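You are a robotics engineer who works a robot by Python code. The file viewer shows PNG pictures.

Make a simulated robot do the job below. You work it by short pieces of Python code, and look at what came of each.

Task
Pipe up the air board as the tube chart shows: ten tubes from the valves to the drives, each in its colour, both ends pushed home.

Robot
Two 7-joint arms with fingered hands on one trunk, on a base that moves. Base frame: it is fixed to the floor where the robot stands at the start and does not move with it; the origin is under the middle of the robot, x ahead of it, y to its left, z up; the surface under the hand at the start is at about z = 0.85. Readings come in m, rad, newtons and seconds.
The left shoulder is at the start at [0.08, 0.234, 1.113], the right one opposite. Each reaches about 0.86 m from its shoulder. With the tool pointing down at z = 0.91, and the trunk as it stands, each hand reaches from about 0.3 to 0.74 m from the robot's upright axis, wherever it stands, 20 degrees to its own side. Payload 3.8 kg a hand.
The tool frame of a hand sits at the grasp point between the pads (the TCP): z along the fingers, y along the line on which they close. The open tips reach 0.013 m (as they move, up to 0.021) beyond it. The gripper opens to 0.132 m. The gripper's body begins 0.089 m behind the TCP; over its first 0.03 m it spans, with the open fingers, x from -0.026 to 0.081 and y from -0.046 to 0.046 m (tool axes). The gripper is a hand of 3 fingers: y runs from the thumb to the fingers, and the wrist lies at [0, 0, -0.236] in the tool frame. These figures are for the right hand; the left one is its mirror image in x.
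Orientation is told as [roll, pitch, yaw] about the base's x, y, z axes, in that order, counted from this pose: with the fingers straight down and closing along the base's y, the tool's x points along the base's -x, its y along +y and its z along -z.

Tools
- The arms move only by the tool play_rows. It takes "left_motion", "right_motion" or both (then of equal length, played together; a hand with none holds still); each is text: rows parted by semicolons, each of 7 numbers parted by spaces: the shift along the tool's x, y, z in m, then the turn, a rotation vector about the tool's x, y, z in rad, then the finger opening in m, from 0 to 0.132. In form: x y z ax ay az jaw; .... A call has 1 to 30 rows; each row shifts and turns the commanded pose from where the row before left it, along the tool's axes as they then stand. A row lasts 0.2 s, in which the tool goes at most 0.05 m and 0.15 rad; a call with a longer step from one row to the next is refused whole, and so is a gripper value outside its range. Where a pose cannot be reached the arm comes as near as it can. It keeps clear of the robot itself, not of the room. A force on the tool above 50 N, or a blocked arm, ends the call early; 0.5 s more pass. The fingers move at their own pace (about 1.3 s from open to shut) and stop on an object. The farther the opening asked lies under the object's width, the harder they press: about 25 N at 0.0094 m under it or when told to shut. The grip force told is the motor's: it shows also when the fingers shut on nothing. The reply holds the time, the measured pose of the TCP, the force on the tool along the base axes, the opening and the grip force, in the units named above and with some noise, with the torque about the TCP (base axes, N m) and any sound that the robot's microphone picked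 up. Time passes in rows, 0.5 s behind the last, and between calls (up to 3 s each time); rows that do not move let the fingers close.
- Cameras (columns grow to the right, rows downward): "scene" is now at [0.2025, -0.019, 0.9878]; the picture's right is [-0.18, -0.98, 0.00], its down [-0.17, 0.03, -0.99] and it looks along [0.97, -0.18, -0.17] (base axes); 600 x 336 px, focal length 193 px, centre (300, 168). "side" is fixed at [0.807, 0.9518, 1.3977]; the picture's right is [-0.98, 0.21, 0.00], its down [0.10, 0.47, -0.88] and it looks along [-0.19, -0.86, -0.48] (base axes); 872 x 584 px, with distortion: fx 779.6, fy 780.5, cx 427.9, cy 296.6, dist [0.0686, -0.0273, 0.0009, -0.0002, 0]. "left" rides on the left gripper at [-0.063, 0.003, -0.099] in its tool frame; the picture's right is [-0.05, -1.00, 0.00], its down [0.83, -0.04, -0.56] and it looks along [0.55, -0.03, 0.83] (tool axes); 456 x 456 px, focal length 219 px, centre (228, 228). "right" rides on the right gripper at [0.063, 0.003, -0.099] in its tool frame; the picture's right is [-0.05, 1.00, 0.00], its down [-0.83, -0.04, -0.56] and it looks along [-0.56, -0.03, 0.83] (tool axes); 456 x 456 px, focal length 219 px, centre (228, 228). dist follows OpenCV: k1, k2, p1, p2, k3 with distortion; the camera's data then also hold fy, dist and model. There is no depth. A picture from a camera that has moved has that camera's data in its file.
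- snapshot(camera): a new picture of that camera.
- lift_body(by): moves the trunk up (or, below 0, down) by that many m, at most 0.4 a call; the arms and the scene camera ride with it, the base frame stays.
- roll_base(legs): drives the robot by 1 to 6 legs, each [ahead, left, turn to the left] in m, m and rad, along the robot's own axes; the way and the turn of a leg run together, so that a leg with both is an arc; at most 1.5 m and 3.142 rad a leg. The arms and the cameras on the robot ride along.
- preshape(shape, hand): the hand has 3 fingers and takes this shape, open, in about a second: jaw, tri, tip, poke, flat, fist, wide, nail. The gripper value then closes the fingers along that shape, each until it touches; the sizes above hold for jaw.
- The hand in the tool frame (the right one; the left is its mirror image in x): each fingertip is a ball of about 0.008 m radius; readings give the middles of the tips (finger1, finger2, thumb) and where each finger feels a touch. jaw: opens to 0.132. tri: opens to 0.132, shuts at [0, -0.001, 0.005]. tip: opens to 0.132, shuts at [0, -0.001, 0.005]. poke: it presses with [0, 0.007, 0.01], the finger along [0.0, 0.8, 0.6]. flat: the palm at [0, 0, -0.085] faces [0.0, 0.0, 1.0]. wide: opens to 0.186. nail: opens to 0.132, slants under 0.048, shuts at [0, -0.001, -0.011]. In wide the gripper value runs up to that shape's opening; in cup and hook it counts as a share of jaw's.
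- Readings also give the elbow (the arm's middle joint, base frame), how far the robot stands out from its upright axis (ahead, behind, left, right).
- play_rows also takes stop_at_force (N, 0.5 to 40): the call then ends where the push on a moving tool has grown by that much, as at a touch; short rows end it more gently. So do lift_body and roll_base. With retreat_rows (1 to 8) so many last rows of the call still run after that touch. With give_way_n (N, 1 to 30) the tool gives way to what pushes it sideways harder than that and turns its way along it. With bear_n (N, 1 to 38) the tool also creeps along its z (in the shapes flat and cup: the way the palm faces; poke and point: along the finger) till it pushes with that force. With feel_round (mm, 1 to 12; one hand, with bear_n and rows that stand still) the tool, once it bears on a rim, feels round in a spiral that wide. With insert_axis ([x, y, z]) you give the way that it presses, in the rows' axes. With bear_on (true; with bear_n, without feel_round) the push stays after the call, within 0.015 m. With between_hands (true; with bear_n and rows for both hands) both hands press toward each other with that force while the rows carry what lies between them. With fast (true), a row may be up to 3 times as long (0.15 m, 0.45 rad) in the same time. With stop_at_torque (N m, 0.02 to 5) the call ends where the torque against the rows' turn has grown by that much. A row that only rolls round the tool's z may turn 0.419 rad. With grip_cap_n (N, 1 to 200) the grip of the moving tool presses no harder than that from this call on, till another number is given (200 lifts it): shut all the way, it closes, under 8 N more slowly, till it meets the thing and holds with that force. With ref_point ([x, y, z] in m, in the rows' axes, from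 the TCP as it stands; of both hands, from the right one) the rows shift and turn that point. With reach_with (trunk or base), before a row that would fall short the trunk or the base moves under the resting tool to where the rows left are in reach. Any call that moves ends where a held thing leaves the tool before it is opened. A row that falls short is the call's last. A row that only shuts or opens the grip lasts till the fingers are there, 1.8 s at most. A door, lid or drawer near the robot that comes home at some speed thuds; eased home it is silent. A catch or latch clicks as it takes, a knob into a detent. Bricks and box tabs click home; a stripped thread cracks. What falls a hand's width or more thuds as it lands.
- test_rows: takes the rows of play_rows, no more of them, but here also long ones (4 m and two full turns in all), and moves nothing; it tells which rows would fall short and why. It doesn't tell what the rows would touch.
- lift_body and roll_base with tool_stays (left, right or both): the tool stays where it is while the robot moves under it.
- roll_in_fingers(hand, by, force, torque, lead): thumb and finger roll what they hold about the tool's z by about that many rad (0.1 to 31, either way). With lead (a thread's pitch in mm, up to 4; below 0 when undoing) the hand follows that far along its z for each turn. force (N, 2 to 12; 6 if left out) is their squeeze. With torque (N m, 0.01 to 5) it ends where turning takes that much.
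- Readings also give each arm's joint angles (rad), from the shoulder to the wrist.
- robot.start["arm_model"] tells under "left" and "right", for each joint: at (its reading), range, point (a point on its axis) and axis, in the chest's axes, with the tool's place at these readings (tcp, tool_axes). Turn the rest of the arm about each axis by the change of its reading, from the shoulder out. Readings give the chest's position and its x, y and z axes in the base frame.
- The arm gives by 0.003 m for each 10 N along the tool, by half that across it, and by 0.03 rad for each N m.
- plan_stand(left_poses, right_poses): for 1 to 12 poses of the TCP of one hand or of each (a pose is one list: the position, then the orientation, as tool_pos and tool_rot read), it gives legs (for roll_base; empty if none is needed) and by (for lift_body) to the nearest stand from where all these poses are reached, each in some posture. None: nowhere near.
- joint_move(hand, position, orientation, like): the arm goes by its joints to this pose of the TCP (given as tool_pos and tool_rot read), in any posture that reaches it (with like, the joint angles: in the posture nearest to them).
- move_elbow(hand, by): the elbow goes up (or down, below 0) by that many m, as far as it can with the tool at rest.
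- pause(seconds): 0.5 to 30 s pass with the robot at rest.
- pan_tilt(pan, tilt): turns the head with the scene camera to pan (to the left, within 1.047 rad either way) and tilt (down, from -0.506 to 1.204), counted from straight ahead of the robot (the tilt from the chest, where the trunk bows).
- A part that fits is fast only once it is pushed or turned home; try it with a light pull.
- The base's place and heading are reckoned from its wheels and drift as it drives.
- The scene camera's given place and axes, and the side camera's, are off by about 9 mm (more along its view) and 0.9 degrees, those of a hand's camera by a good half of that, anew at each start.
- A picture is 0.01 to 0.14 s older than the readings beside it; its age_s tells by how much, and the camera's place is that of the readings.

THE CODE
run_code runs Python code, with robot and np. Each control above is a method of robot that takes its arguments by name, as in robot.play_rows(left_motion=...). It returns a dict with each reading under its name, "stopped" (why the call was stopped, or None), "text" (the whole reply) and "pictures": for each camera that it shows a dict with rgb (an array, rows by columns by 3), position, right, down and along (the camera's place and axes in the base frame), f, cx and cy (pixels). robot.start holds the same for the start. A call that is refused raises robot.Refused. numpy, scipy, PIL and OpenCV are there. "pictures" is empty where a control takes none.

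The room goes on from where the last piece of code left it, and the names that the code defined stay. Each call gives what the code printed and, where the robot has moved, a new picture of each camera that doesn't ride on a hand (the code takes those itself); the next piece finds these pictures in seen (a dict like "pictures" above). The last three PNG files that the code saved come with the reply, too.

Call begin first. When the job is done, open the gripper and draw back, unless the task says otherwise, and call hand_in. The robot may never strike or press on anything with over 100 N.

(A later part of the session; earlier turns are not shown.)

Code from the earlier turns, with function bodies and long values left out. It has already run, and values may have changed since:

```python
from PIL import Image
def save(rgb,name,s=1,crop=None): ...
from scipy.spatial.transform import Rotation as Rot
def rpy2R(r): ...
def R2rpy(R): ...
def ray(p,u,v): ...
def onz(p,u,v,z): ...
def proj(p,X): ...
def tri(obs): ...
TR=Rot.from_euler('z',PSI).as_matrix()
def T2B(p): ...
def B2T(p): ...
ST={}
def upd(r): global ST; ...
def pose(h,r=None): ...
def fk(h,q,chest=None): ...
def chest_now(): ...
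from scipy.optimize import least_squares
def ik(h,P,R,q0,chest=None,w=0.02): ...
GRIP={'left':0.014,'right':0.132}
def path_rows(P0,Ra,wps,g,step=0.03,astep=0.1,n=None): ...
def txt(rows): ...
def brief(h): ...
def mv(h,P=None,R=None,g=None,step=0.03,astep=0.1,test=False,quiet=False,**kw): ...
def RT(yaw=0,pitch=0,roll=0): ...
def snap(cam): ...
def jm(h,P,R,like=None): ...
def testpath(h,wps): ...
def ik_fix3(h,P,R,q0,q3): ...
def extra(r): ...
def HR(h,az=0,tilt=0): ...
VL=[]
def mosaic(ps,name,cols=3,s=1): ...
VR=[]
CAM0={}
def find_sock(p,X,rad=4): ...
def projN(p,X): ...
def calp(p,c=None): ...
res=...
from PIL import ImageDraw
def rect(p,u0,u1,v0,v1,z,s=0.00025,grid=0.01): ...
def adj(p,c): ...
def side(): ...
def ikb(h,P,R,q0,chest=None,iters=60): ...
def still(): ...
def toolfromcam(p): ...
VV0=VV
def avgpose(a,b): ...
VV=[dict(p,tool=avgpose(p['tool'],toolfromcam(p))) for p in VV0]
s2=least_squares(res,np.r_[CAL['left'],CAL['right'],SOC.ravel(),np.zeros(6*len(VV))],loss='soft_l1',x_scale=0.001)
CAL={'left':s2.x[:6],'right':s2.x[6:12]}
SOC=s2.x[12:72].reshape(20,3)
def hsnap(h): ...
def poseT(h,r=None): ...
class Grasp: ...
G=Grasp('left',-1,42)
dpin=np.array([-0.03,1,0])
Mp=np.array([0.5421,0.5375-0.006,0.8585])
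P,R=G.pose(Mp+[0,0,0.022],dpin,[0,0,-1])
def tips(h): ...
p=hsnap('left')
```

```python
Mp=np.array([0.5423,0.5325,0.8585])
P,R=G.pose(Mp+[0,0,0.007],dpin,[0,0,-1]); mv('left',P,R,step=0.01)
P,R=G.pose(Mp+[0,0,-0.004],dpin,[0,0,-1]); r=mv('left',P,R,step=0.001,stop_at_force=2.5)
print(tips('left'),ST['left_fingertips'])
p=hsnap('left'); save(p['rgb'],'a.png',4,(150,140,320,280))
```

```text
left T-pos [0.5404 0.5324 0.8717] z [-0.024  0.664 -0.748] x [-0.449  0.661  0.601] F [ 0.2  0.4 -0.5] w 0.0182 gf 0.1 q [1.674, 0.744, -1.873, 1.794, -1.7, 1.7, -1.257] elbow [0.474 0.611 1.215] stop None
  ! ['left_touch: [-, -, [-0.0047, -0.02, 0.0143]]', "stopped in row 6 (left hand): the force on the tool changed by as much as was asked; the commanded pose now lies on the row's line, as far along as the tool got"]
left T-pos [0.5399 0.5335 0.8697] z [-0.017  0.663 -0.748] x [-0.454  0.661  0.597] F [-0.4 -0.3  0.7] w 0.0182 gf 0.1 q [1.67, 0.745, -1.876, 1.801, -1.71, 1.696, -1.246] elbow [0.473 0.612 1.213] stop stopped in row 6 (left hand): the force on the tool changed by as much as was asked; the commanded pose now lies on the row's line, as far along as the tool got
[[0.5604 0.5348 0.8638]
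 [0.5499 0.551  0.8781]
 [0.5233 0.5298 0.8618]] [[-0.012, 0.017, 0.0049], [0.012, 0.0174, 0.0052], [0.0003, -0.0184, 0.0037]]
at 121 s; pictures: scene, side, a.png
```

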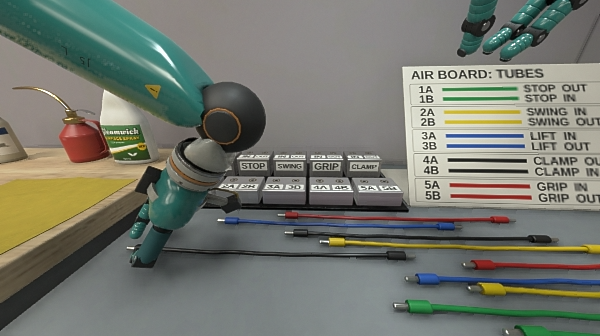

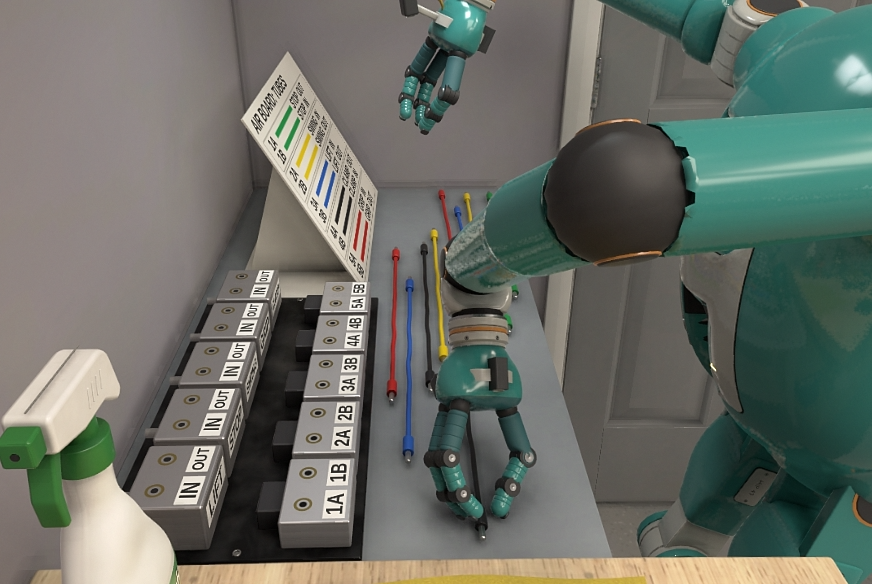

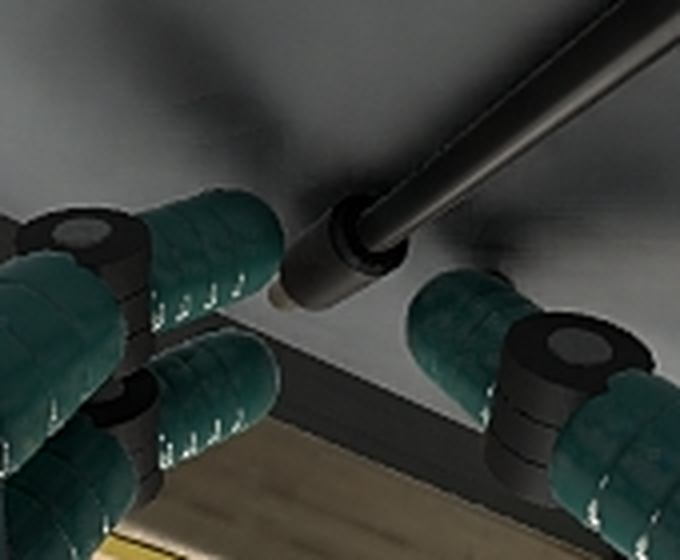

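```python
def rel(h,d,g=None,**kw):
    P,R=poseT(h); return mv(h,P+np.array(d,float),R,g=g,**kw)
r=rel('left',[0,0,-0.0015],g=0.0,grip_cap_n=12)
r=rel('left',[0,0,0]); print(tips('left'),ST['left_fingertips'])
p1=hsnap('left')
r=rel('left',[0,0,0.012],step=0.004); print(tips('left'),ST['left_fingertips'])
p2=hsnap('left')
def crop(p,box,s): return np.array(Image.fromarray(p['rgb']).crop(box).resize((int((box[2]-box[0])*s),int((box[3]-box[1])*s)),Image.LANCZOS))
mosaic([crop(p1,(160,140,310,280),4),crop(p2,(160,140,310,280),4)],'a.png')
```

```text
! ['left_touch: [[-0.0099, 0.0043, 0.0083], -, [-0.0055, -0.005, 0.0071]]']
left T-pos [0.5394 0.5338 0.869 ] z [-0.016  0.664 -0.748] x [-0.456  0.661  0.597] F [-0.8 -0.2  0.3] w 0.0052 gf 0.0 q [1.669, 0.744, -1.876, 1.799, -1.712, 1.695, -1.244] elbow [0.471 0.612 1.216] stop None
  ! ['left_mean force: [-0.06, 0.04, 1.02]', 'left_touch: [[-0.0103, 0.0046, 0.0073], -, [-0.0021, -0.0024, 0.0061]]', 'right_mean force: [0.04, 0.27, -0.19]']
left T-pos [0.5403 0.5338 0.8693] z [-0.016  0.665 -0.747] x [-0.455  0.66   0.597] F [-0.6  1.   1.8] w 0.0002 gf 12.4 q [1.669, 0.744, -1.876, 1.799, -1.712, 1.696, -1.244] elbow [0.474 0.613 1.212] stop None
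[[0.555  0.5342 0.8607]
 [0.5376 0.5448 0.8758]
 [0.5356 0.5326 0.8656]] [[-0.0115, 0.0107, 0.0065], [0.0124, 0.0033, 0.0025], [-0.0008, -0.0057, 0.002]]
left T-pos [0.5392 0.534  0.88  ] z [-0.016  0.664 -0.747] x [-0.454  0.661  0.597] F [0.2 0.2 0.1] w 0.0 gf 9.1 q [1.688, 0.759, -1.868, 1.819, -1.698, 1.709, -1.248] elbow [0.468 0.616 1.221] stop None
[[0.5496 0.5315 0.8715]
 [0.5379 0.5456 0.886 ]
 [0.5349 0.5341 0.8772]] [[-0.0115, 0.0059, 0.0045], [0.0118, 0.0046, 0.0033], [0.0003, -0.0046, 0.0023]]
at 124 s; pictures: scene, side, a.png
```

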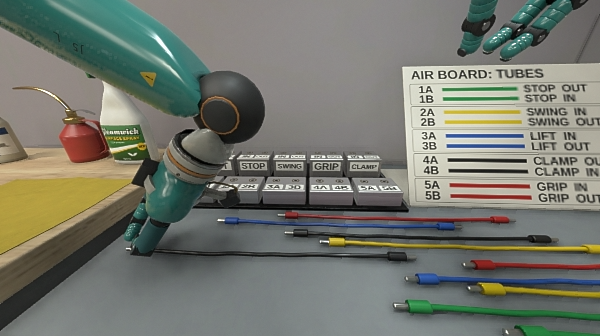

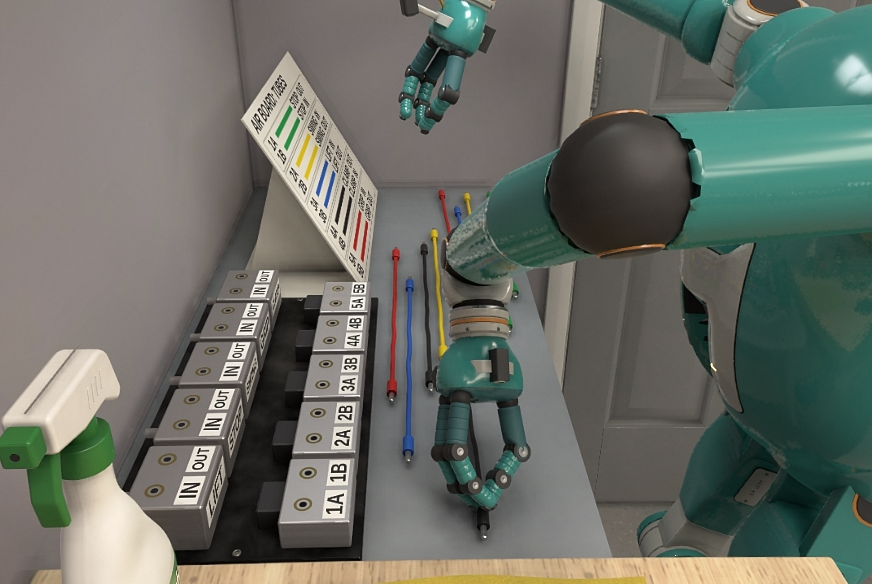

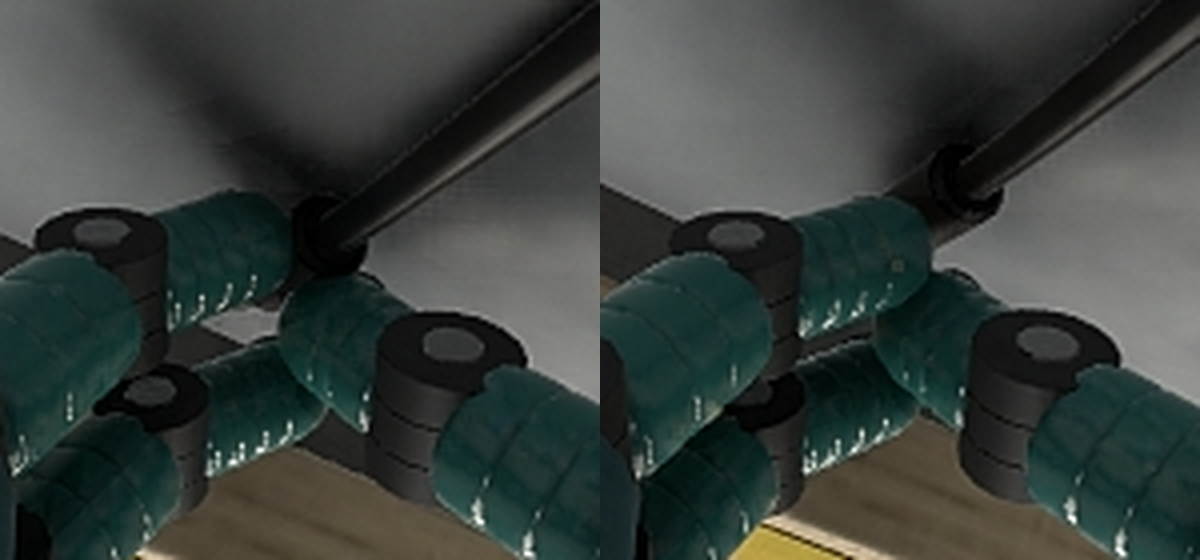

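```python
rel('left',[0,0,0.05],g=0.02)
mv('left',[0.543,0.53,0.90],HR('left',-90,0))
upd(robot.preshape(shape='nail',hand='left')); mv('left',g=0.022); mv('left',g=0.022,quiet=True)
print(ST['left_fingertips'])
p=hsnap('left'); q=snap('scene'); c=projN(q,poseT('left')[0])[0].astype(int)
mosaic([np.array(rect(p,0.51,0.58,0.49,0.58,0.856,0.00015)),crop(p,(130,130,330,285),3)],'a.png',2)
```

```text
left T-pos [0.5409 0.5355 0.9312] z [-0.017  0.666 -0.746] x [-0.454  0.659  0.599] F [-0.3  0.   0.5] w 0.0205 gf 0.1 q [1.789, 0.817, -1.85, 1.874, -1.616, 1.754, -1.278] elbow [0.463 0.623 1.256] stop None
left T-pos [0.5425 0.5279 0.8981] z [ 0.003  0.005 -1.   ] x [0.    1.    0.005] F [ 0.  -0.7  0.8] w 0.0205 gf 0.0 q [1.614, 1.269, -1.689, 2.0, -1.539, 1.169, -2.096] elbow [0.378 0.751 1.252] stop None
  ! ['left_mean force: [-0.04, -0.18, -0.01]', 'right_mean force: [0.09, 0.09, 0.07]']
left T-pos [0.5422 0.5276 0.8982] z [ 0.003  0.006 -1.   ] x [0.    1.    0.006] F [ 0.5  0.  -0.3] w 0.0225 gf 0.0 q [1.614, 1.269, -1.689, 2.002, -1.539, 1.169, -2.094] elbow [0.378 0.751 1.252] stop None
[[-0.0121, 0.019, -0.0103], [0.0119, 0.0192, -0.0108], [-0.0001, -0.0208, -0.0128]]
at 131 s; pictures: scene, side, a.png
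```

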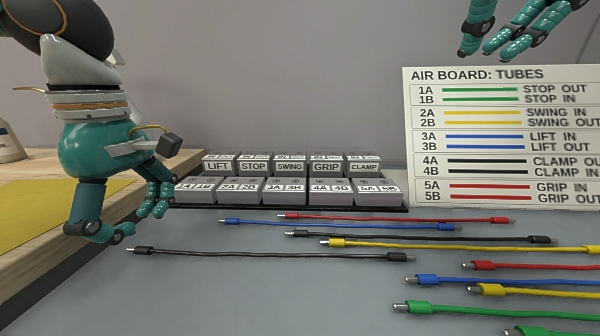

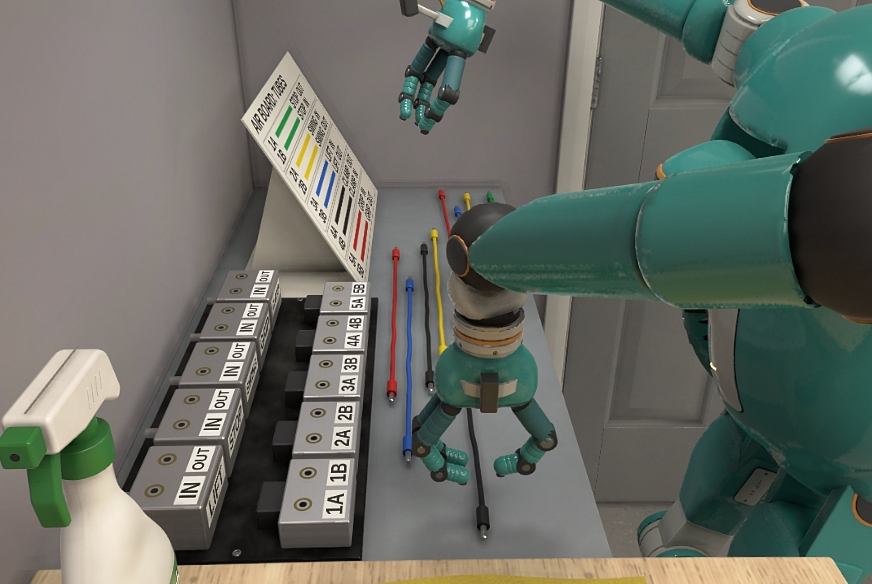

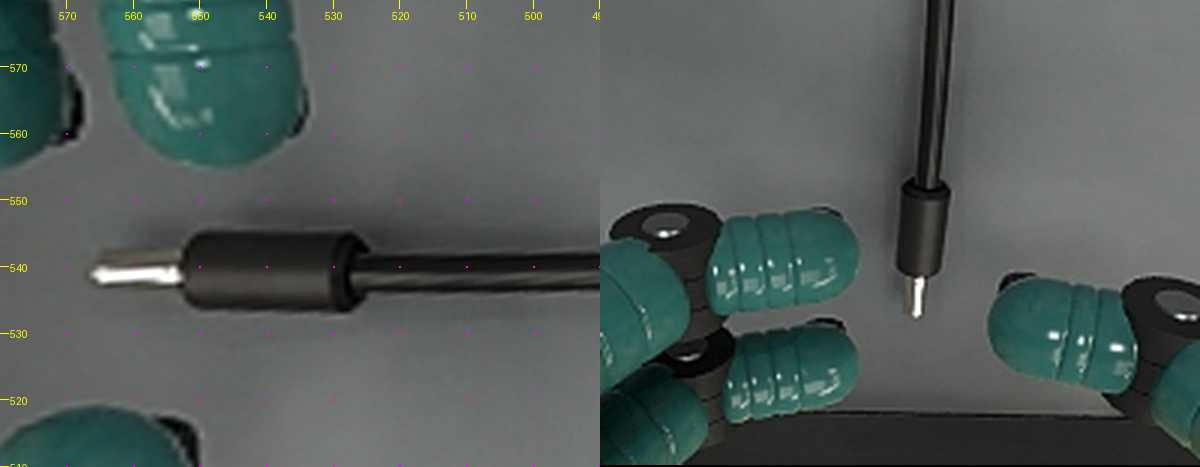

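```python
R=HR('left',-90,0)
mv('left',[0.5402,0.534,0.853],R,step=0.01)
mv('left',[0.5402,0.534,0.842],R,step=0.001,stop_at_force=3)
print(tips('left'))
GRIP['left']=0
r=upd(robot.play_rows(left_motion='0 0 0 0 0 0 0; 0 0 0 0 0 0 0',grip_cap_n=6,bear_n=3)); print(extra(r),brief('left'),ST['left_fingertips'])
p1=hsnap('left')
rel('left',[0,0,0.012],step=0.004); print(ST['left_fingertips'])
p2=hsnap('left')
mosaic([crop(p1,(160,160,310,290),4),crop(p2,(160,160,310,290),4)],'a.png')
```

```text
left T-pos [0.5388 0.5335 0.8534] z [-0.003 -0.003 -1.   ] x [-0.001  1.    -0.003] F [-0.1 -0.  -0.1] w 0.0217 gf 0.1 q [1.524, 1.237, -1.714, 1.965, -1.613, 1.094, -2.094] elbow [0.385 0.748 1.229] stop None
  ! ["stopped in row 10 (left hand): the force on the tool changed by as much as was asked; the commanded pose now lies on the row's line, as far along as the tool got"]
left T-pos [0.5406 0.5346 0.8471] z [-0.004 -0.003 -1.   ] x [-0.001  1.    -0.003] F [-1.1 -0.7  0.1] w 0.0225 gf 0.0 q [1.511, 1.229, -1.716, 1.953, -1.621, 1.086, -2.098] elbow [0.384 0.749 1.221] stop stopped in row 10 (left hand): the force on the tool changed by as much as was asked; the commanded pose now lies on the row's line, as far along as the tool got
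[[0.5598 0.5228 0.8582]
 [0.5598 0.5465 0.8578]
 [0.5198 0.5345 0.86  ]]
['left_mean force: [-0.09, -0.09, 2.91]', 'left_touch: [[-0.0078, 0.0055, -0.0092], [0.011, 0.0058, -0.0091], [0.0003, -0.0079, -0.01]]', 'right_mean force: [0.32, 0.14, -0.07]'] left T-pos [0.54   0.5348 0.8464] z [-0.004 -0.003 -1.   ] x [ 0.     1.    -0.003] F [0.4 1.3 3.3] w 0.0066 gf 6.3 q [1.508, 1.229, -1.716, 1.953, -1.623, 1.084, -2.098] elbow [0.383 0.747 1.224] stop None [[-0.0116, 0.0104, -0.0115], [0.012, 0.0094, -0.0104], [-0.0008, -0.0143, -0.0119]]
  ! ['left_touch: [[-0.0068, 0.0047, -0.0106], [0.0115, 0.004, -0.0102], [0.001, -0.0071, -0.0101]]']
left T-pos [0.5405 0.5348 0.8575] z [-0.004 -0.003 -1.   ] x [ 0.002  1.    -0.003] F [1.5 0.8 0.7] w 0.0068 gf 5.9 q [1.524, 1.244, -1.705, 1.967, -1.606, 1.103, -2.105] elbow [0.38  0.749 1.228] stop None
[[-0.0116, 0.0104, -0.0115], [0.012, 0.0094, -0.0104], [-0.0008, -0.0143, -0.0119]]
at 138 s; pictures: scene, side, a.png
```

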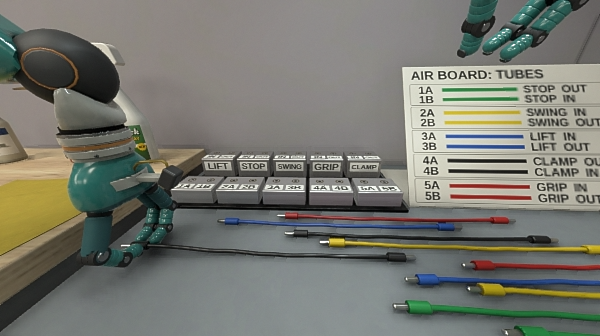

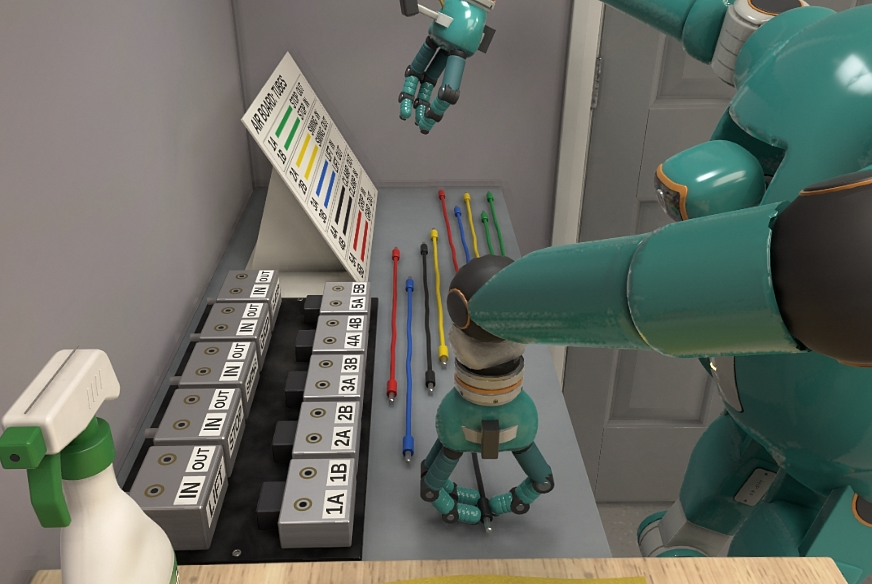

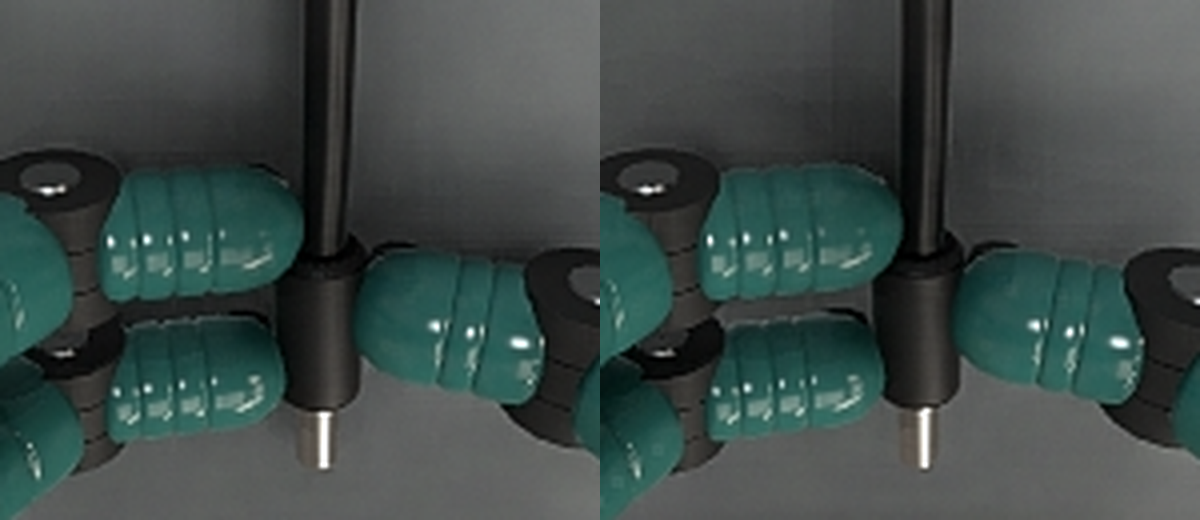

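```python
rel('left',[0,0,0.0],grip_cap_n=20)
rel('left',[0,-0.05,0.15])
p1=hsnap('left'); q1=snap('scene')
mv('left',[0.54,0.42,1.0],HR('left',-90,45))
q2=snap('scene');p2=hsnap('left')
mosaic([crop(p1,(160,160,310,290),4),crop(p2,(160,160,310,290),4),q1,q2],'a.png',2)
```

```text
! ['left_mean force: [0.23, -0.43, 0.04]', 'left_touch: [[-0.007, 0.0055, -0.0096], [0.0106, 0.0039, -0.0105], [0.0012, -0.0072, -0.0104]]', 'right_mean force: [-0.05, 0.14, -0.22]']
left T-pos [0.5412 0.5351 0.8577] z [-0.003 -0.003 -1.   ] x [ 0.     1.    -0.003] F [ 0.7  0.  -1.1] w 0.0054 gf 19.9 q [1.525, 1.244, -1.705, 1.965, -1.606, 1.103, -2.105] elbow [0.38  0.749 1.228] stop None
  ! ['left_touch: [[-0.0083, 0.006, -0.01], [0.0104, 0.0045, -0.0115], [0.0006, -0.0059, -0.0109]]']
left T-pos [0.5398 0.4846 1.0063] z [-0.002 -0.001 -1.   ] x [-0.     1.    -0.001] F [ 0.4 -1.4 -0.4] w 0.0041 gf 19.7 q [1.791, 1.26, -1.546, 2.016, -1.332, 1.377, -2.047] elbow [0.379 0.734 1.293] stop None
  ! ['left_touch: [[-0.0074, 0.005, -0.0099], [0.0112, 0.0042, -0.0111], [0.0007, -0.0062, -0.0115]]']
left T-pos [0.54   0.4203 1.0019] z [ 0.003 -0.707 -0.707] x [ 0.004  0.707 -0.707] F [-0.8  0.7  0.3] w 0.0043 gf 20.2 q [1.388, 1.447, -1.342, 2.004, -0.84, 0.819, -2.616] elbow [0.331 0.791 1.233] stop None
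at 142 s; pictures: scene, side, a.png
```

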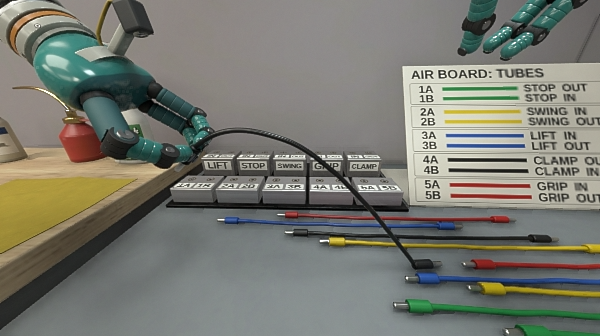

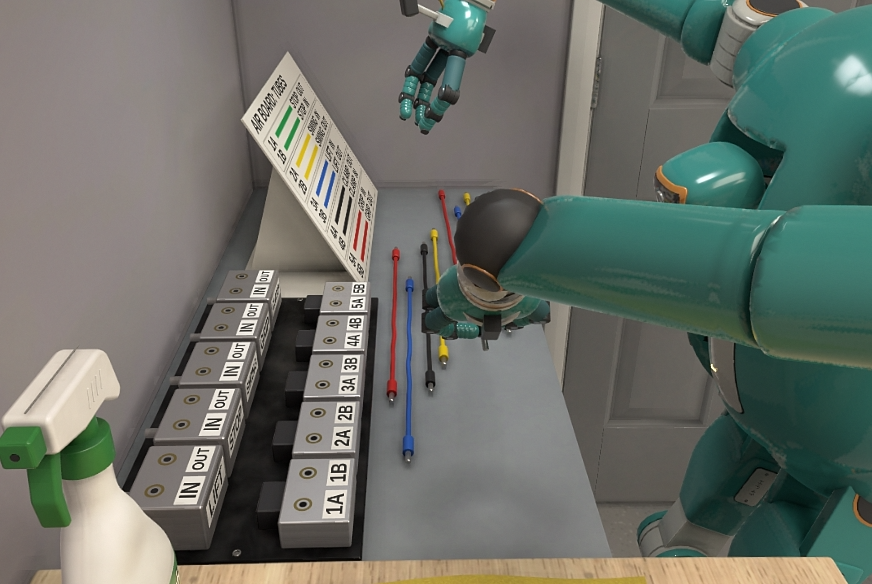

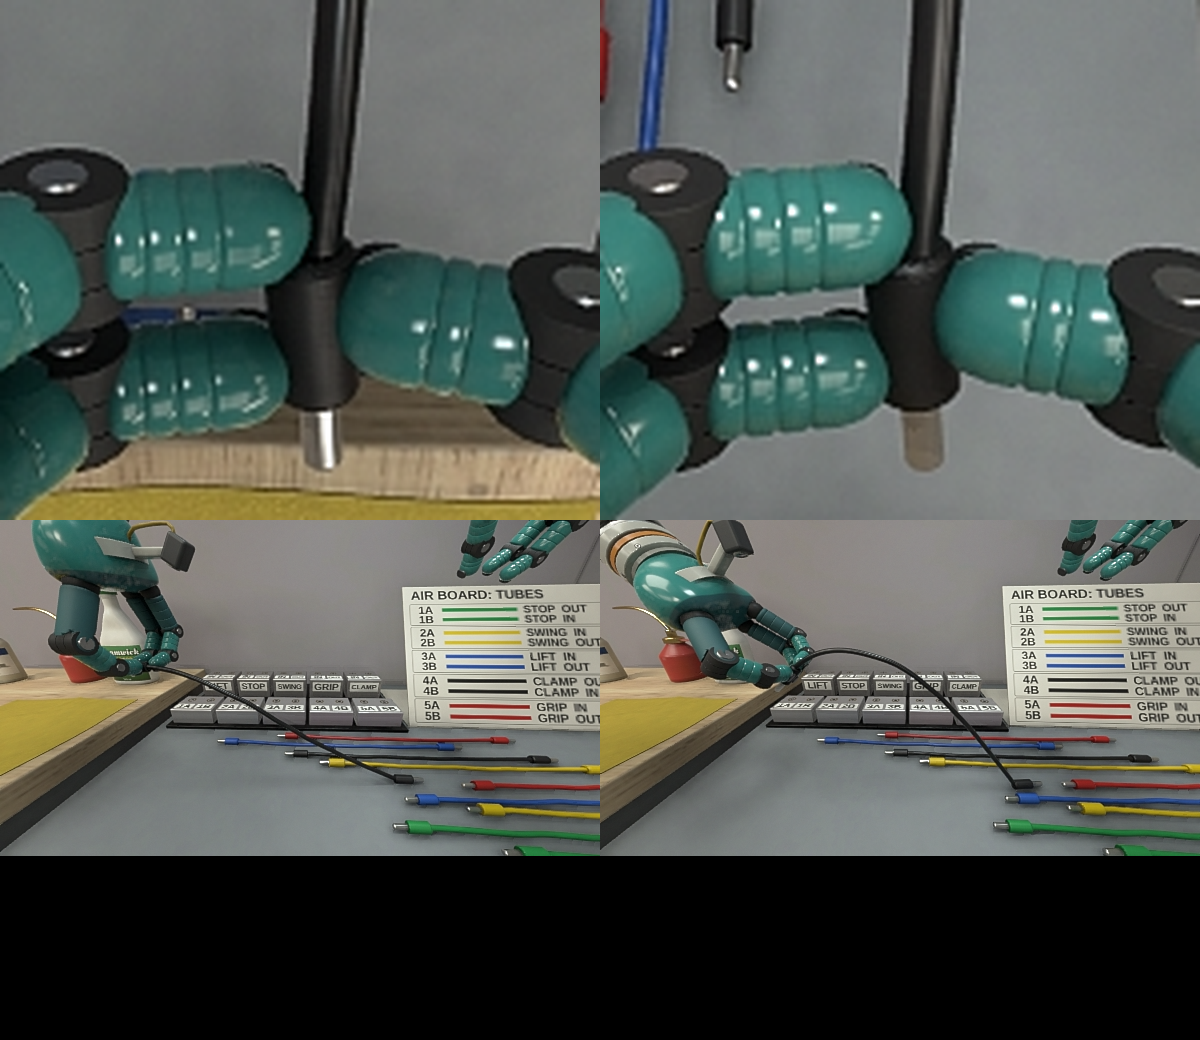

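```python
mv('right',[0.50,-0.05,1.15],HR('right',20,10))
mv('left',[0.54,0.45,1.10],HR('left',-90,45))
q1=snap('scene')
mv('left',[0.56,0.45,1.10],HR('left',-75,80))
upd(robot.pause(seconds=1))
q2=snap('scene');p2=hsnap('left')
mosaic([crop(q1,(100,0,500,336),1.5),crop(q2,(100,0,500,336),1.5),p2],'a.png',3)
```

```text
! ['left_touch: [[-0.0071, 0.0046, -0.0102], [0.0108, 0.0041, -0.0112], [0.0004, -0.0056, -0.011]]']
right T-pos [ 0.4988 -0.0502  1.1495] z [ 0.167  0.058 -0.984] x [0.924 0.339 0.177] F [ 1.3 -0.2  0.8] w 0.0306 gf 0.1 q [1.639, 1.721, -1.005, 2.072, -1.175, 1.648, -1.121] elbow [ 0.241 -0.254  1.301] stop None
  ! ['left_touch: [[-0.0077, 0.0059, -0.0105], [0.011, 0.0036, -0.0114], [0.0017, -0.0058, -0.0114]]']
left T-pos [0.5389 0.4501 1.0997] z [-0.001 -0.706 -0.709] x [-0.     0.709 -0.706] F [-0.4 -1.3  0. ] w 0.0042 gf 19.8 q [1.501, 1.552, -1.236, 1.946, -0.7, 1.051, -2.585] elbow [0.3   0.797 1.271] stop None
  ! ['left_touch: [[-0.0066, 0.005, -0.0094], [0.0104, 0.0043, -0.0103], [0.0006, -0.0062, -0.011]]']
left T-pos [0.5606 0.4498 1.1002] z [ 0.256 -0.951 -0.173] x [-0.043  0.168 -0.985] F [-0.5 -0.1  0.9] w 0.0038 gf 20.2 q [0.562, 1.489, -0.504, 2.002, -0.286, 0.672, -3.026] elbow [0.245 0.827 1.162] stop None
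at 151 s; pictures: scene, side, a.png
```

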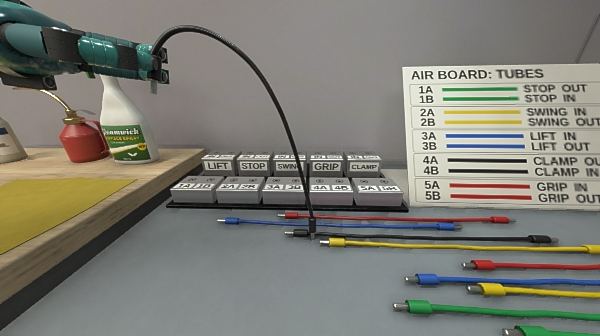

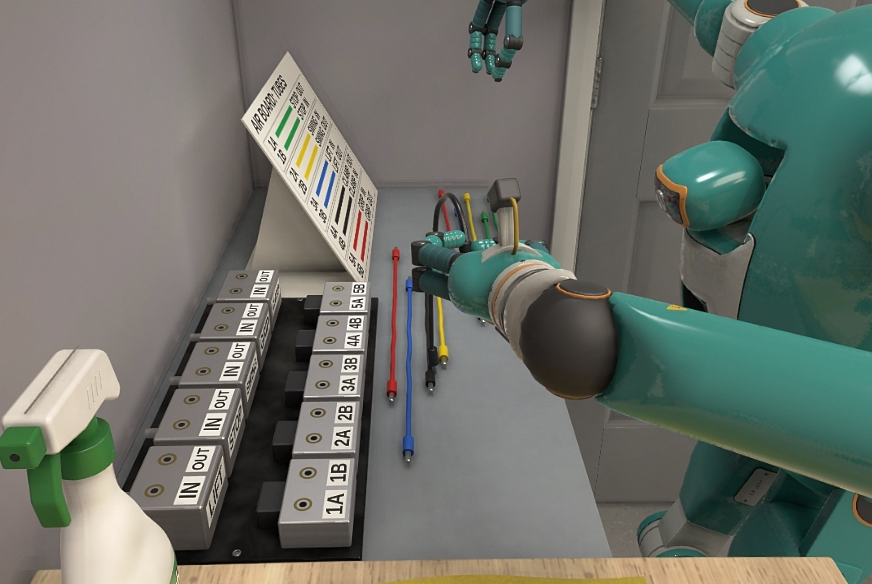

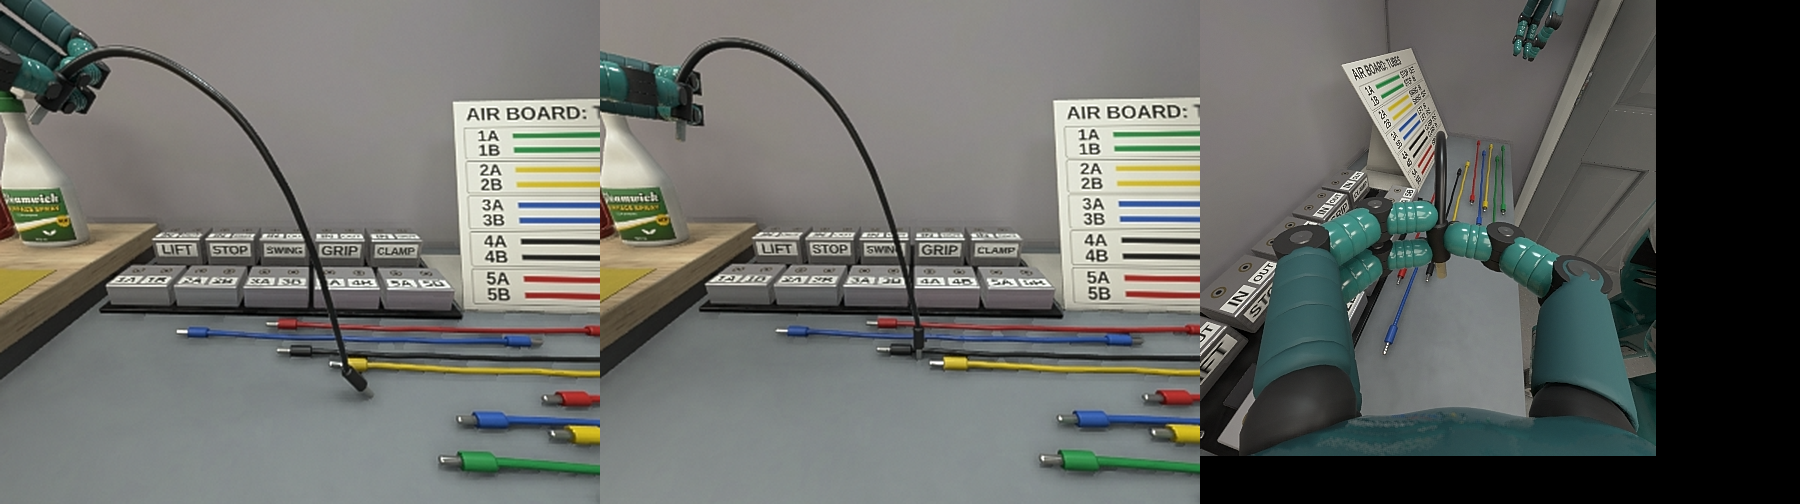

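```python
# calibrate head camera offset from sockets/labels is rough; use it as given for the rod fit
from scipy.optimize import minimize
print(brief('left'))
PA,RA=poseT('left'); top=PA+RA@np.array([-0.007,-0.002,-0.010]); dirA=RA@np.array([-1,0,0])
pix=[(153,52),(165,35),(187,28),(215,33),(245,55),(270,90),(290,135),(303,180),(312,218)]
hz=np.array([RA[0,2],RA[1,2],0]);hz/=np.linalg.norm(hz); nrm=np.cross(hz,[0,0,1])
pts=[]
for u,v in pix:
    o,d=ray(q2,u,v); X=o+d*((top-o)@nrm)/(d@nrm); pts.append([(X-top)@hz,X[2]-top[2]])
pts=np.array(pts); print(pts, np.linalg.norm(np.diff(pts,axis=0),axis=1).sum())
N=16;L=0.345;l=L/N
def rod(p0,t0,lg,m,end=None,init=None,floor=None):
    def shape(x):
        t=x.reshape(N,3);t=t/np.linalg.norm(t,axis=1)[:,None]; return t,np.vstack([p0,p0+np.cumsum(t*l,0)])
    def E(x):
        t,X=shape(x); e=lg**3/2/l*(np.sum(np.diff(t,axis=0)**2)+2*np.sum((t[0]-t0)**2))+l*np.sum((X[1:,2]+X[:-1,2])/2-p0[2])
        if end is None: e+=m*(X[-1,2]-p0[2])
        else: e+=300*np.sum((X[-1]-end)**2)
        if floor is not None: e+=300*np.sum(np.clip(floor(X)-X[:,2],0,None)**2)
        return e*100
    s=minimize(E,init.ravel(),method='L-BFGS-B',options=dict(maxiter=2000,maxfun=200000)); return shape(s.x)[1]
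ang=np.linspace(1.3,-1.4,N); ini=np.c_[np.cos(ang),0*ang,np.sin(ang)]
for lg,m in[(0.12,0.05),(0.14,0.1),(0.16,0.2),(0.18,0.35)]:
    X=rod(np.zeros(3),np.array([dirA@hz,0,dirA[2]]),lg,m,init=ini); print(lg,m,X[:,2].max().round(3),X[X[:,2].argmax(),0].round(3),X[-1])
```

```text
left T-pos [0.5605 0.4496 1.1001] z [ 0.257 -0.951 -0.173] x [-0.044  0.168 -0.985] F [-0.3  0.9 -1.2] w 0.0038 gf 20.0 q [0.564, 1.489, -0.506, 2.002, -0.286, 0.672, -3.025] elbow [0.245 0.827 1.162] stop None
[[ 0.0038 -0.0035]
 [ 0.0186  0.0114]
 [ 0.0402  0.018 ]
 [ 0.066   0.0148]
 [ 0.0937 -0.0041]
 [ 0.1183 -0.0393]
 [ 0.1409 -0.0936]
 [ 0.1585 -0.1605]
 [ 0.1736 -0.2298]] 0.34501815153570065
0.12 0.05 0.032 0.05 [ 0.1745 -0.     -0.2035]
0.14 0.1 0.039 0.046 [ 0.2037 -0.     -0.1712]
0.16 0.2 0.042 0.066 [ 0.2115 -0.     -0.1575]
0.18 0.35 0.044 0.065 [ 0.2112 -0.     -0.1539]
at 151 s; pictures: none, as the robot has not moved
```

```python
import matplotlib; matplotlib.use('Agg'); import matplotlib.pyplot as plt
```

```text
Traceback (most recent call last):
  File "code33", line 2, in <module>
    import matplotlib; matplotlib.use('Agg'); import matplotlib.pyplot as plt
    ^^^^^^^^^^^^^^^^^
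ModuleNotFoundError: No module named 'matplotlib'
at 151 s; pictures: none, as the robot has not moved
```

```python
def floor(X):
    u=X[:,0]; return 0.853+0.04/(1+np.exp(-(u-0.68)/0.004))+0.02/(1+np.exp(-(u-0.80)/0.004))
PAIR={0:13,1:12,2:14,3:15,4:10,5:11,6:19,7:18,8:16,9:17}
def arch(vi,di,sd,lg=0.11):
    a=SOC[vi]+[0,0,0.024];b=SOC[di]+[0,0,0.024]; c=b-a; n=np.cross([0,0,1],c);n/=np.linalg.norm(n)
    s=np.linspace(0,1,N+1); X=a+np.outer(s,c)+np.outer(np.sin(np.pi*s),np.array([0,0,0.11])+n*sd*0.03)
    return rod(a,np.array([0,0,1.]),lg,0,end=b,init=np.diff(X,axis=0)/l,floor=floor)
im=Image.new('RGB',(1100,900),'white');d=ImageDraw.Draw(im)
f=lambda X:[((0.68-x[1])*1600,(0.96-x[0])*1600) for x in X]
f2=lambda X:[((0.68-x[1])*1600,880-(x[2]-0.88)*1600) for x in X]
for x,y in f(SOC): d.ellipse([x-9,y-9,x+9,y+9],outline='black')
for vi,col in[(1,'green'),(2,'orange'),(4,'blue'),(6,'black'),(9,'red')]:
    for sd in(1,-1):
        X=arch(vi,PAIR[vi],sd); d.line(f(X),fill=col,width=4); d.line(f2(X),fill=col,width=4); print(vi,sd,X[:,2].max().round(3),X[8])
im.save('a.png')
```

```text
1 1 0.981 [0.7972 0.6003 0.9656]
1 -1 0.981 [0.7175 0.3886 0.9655]
2 1 0.983 [0.8222 0.5138 0.9707]
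2 -1 0.983 [0.6992 0.3362 0.9708]
4 1 0.992 [0.6976 0.4921 0.9855]
4 -1 0.992 [0.8297 0.4047 0.9854]
6 1 0.987 [0.8368 0.2884 0.9776]
6 -1 0.987 [0.6965 0.1488 0.9776]
9 1 0.984 [0.7006 0.2624 0.971 ]
9 -1 0.984 [0.8309 0.0899 0.9709]
at 151 s; pictures: a.png
```

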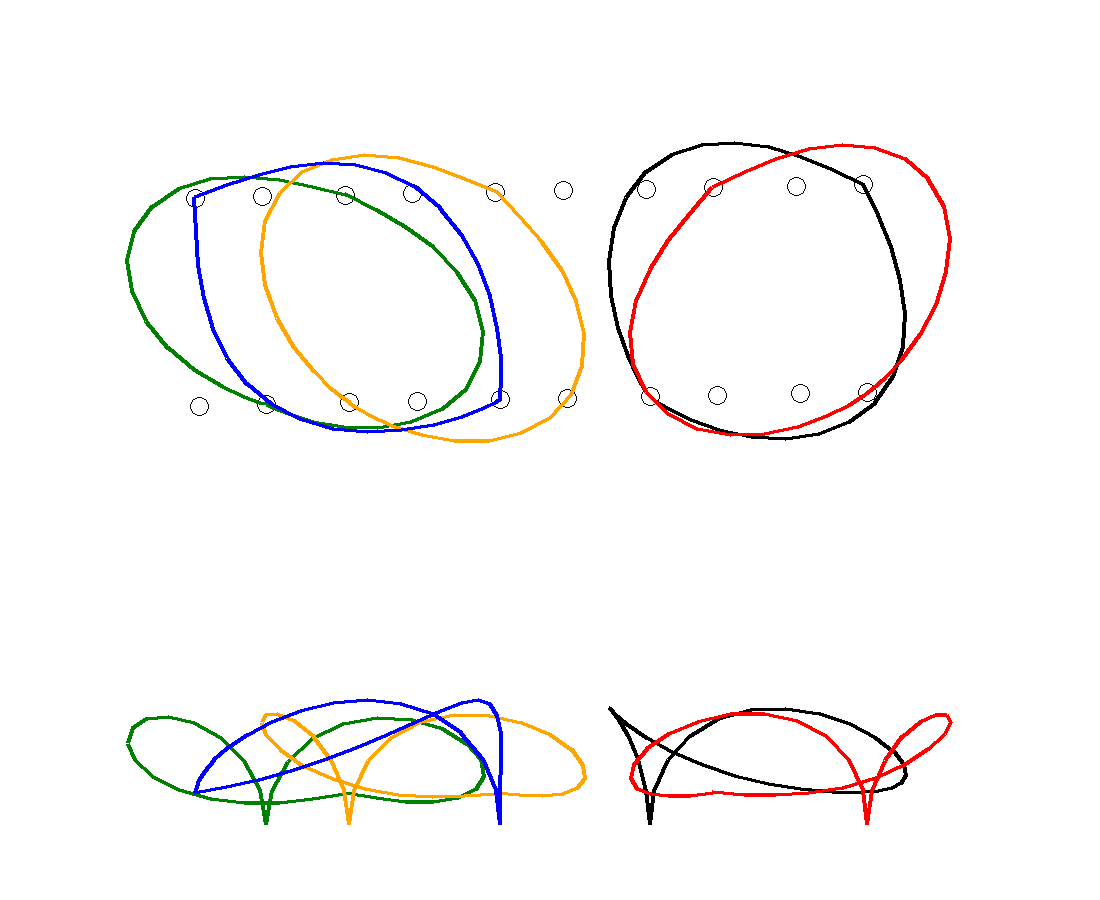

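```python
class Grasp:
    def __init__(s,h,theta,phi=28):
        "pinch of thumb and the finger away from the camera; theta: angle between the fingers and the pin"
        s.h=h; sa=-1 if h=='right' else 1; s.sa=sa; ph=np.radians(phi); th=np.radians(theta)
        s.n=np.array([sa*np.sin(ph),np.cos(ph),0]); d0=np.array([-sa*np.cos(ph),np.sin(ph),0]); z=np.array([0,0,1.])
        s.d=-d0*np.sin(th)+z*np.cos(th); s.w=-d0*np.cos(th)-z*np.sin(th); s.M=np.array([sa*0.006,-0.001,0.004])
    def pose(s,M,az,d=(0,0,-1)):
        w=-np.array([np.cos(np.radians(az)),np.sin(np.radians(az)),0])
        d=np.array(d,float);d/=np.linalg.norm(d);w-=d*(w@d);w/=np.linalg.norm(w)
        R=np.array([d,w,np.cross(d,w)]).T@np.array([s.d,s.w,np.cross(s.d,s.w)])
        return np.array(M)-R@s.M,R
GB=Grasp('right',50)
rel('left',[0,0,0.04])
Mest=np.array([0.607,0.283,0.905])
P,R=GB.pose(Mest+[-0.03,-0.05,0.03],60); print(P,R)
print(ikb('right',P,R,ST['right_joint angles']))
mv('right',[0.55,0.12,1.05],R,g=0.04)
mv('right',P,R)
upd(robot.pause(seconds=1)); pr=hsnap('right'); pl=hsnap('left')
mosaic([crop(pr,(0,0,456,456),1.6),crop(pl,(0,0,456,456),1.6)],'a.png')
```

```text
! ['left_touch: [[-0.0071, 0.0049, -0.0089], [0.0108, 0.004, -0.0101], [0.0004, -0.0064, -0.0108]]']
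left T-pos [0.5597 0.45   1.1404] z [ 0.257 -0.951 -0.171] x [-0.048  0.164 -0.985] F [ 0.1  0.3 -0.8] w 0.0038 gf 19.8 q [0.543, 1.484, -0.346, 2.018, -0.382, 0.702, -2.831] elbow [0.244 0.828 1.16 ] stop None
[0.5756 0.2345 0.942 ] [[-0.1228  0.9155  0.383 ]
 [ 0.7262 -0.1801  0.6634]
 [ 0.6764  0.3596 -0.6428]]
(array([ 1.2011,  1.1288, -1.2672,  2.1616, -2.1579,  0.574 , -1.6013]), np.float64(2.7755575615628914e-16), np.float64(4.030045351994659e-16), array([ 0.3774, -0.1955,  1.1503]))
  ! ['left_touch: [[-0.0069, 0.0049, -0.0089], [0.011, 0.0042, -0.0098], [0.0008, -0.0055, -0.0125]]']
right T-pos [0.5522 0.1217 1.0512] z [ 0.383  0.667 -0.639] x [-0.116  0.721  0.683] F [ 0.3  0.4 -0.4] w 0.0398 gf 0.1 q [1.264, 1.62, -1.131, 2.281, -1.333, 0.536, -2.224] elbow [ 0.273 -0.262  1.249] stop None
  ! ['left_touch: [[-0.0065, 0.0052, -0.009], [0.0114, 0.0042, -0.01], [0.0005, -0.006, -0.0111]]']
right T-pos [0.5752 0.2328 0.9415] z [ 0.386  0.658 -0.647] x [-0.122  0.732  0.671] F [ 0.5 -0.2  0.4] w 0.0399 gf 0.1 q [1.155, 1.121, -1.21, 2.169, -2.152, 0.616, -1.628] elbow [ 0.376 -0.194  1.141] stop None
at 159 s; pictures: scene, side, a.png
```

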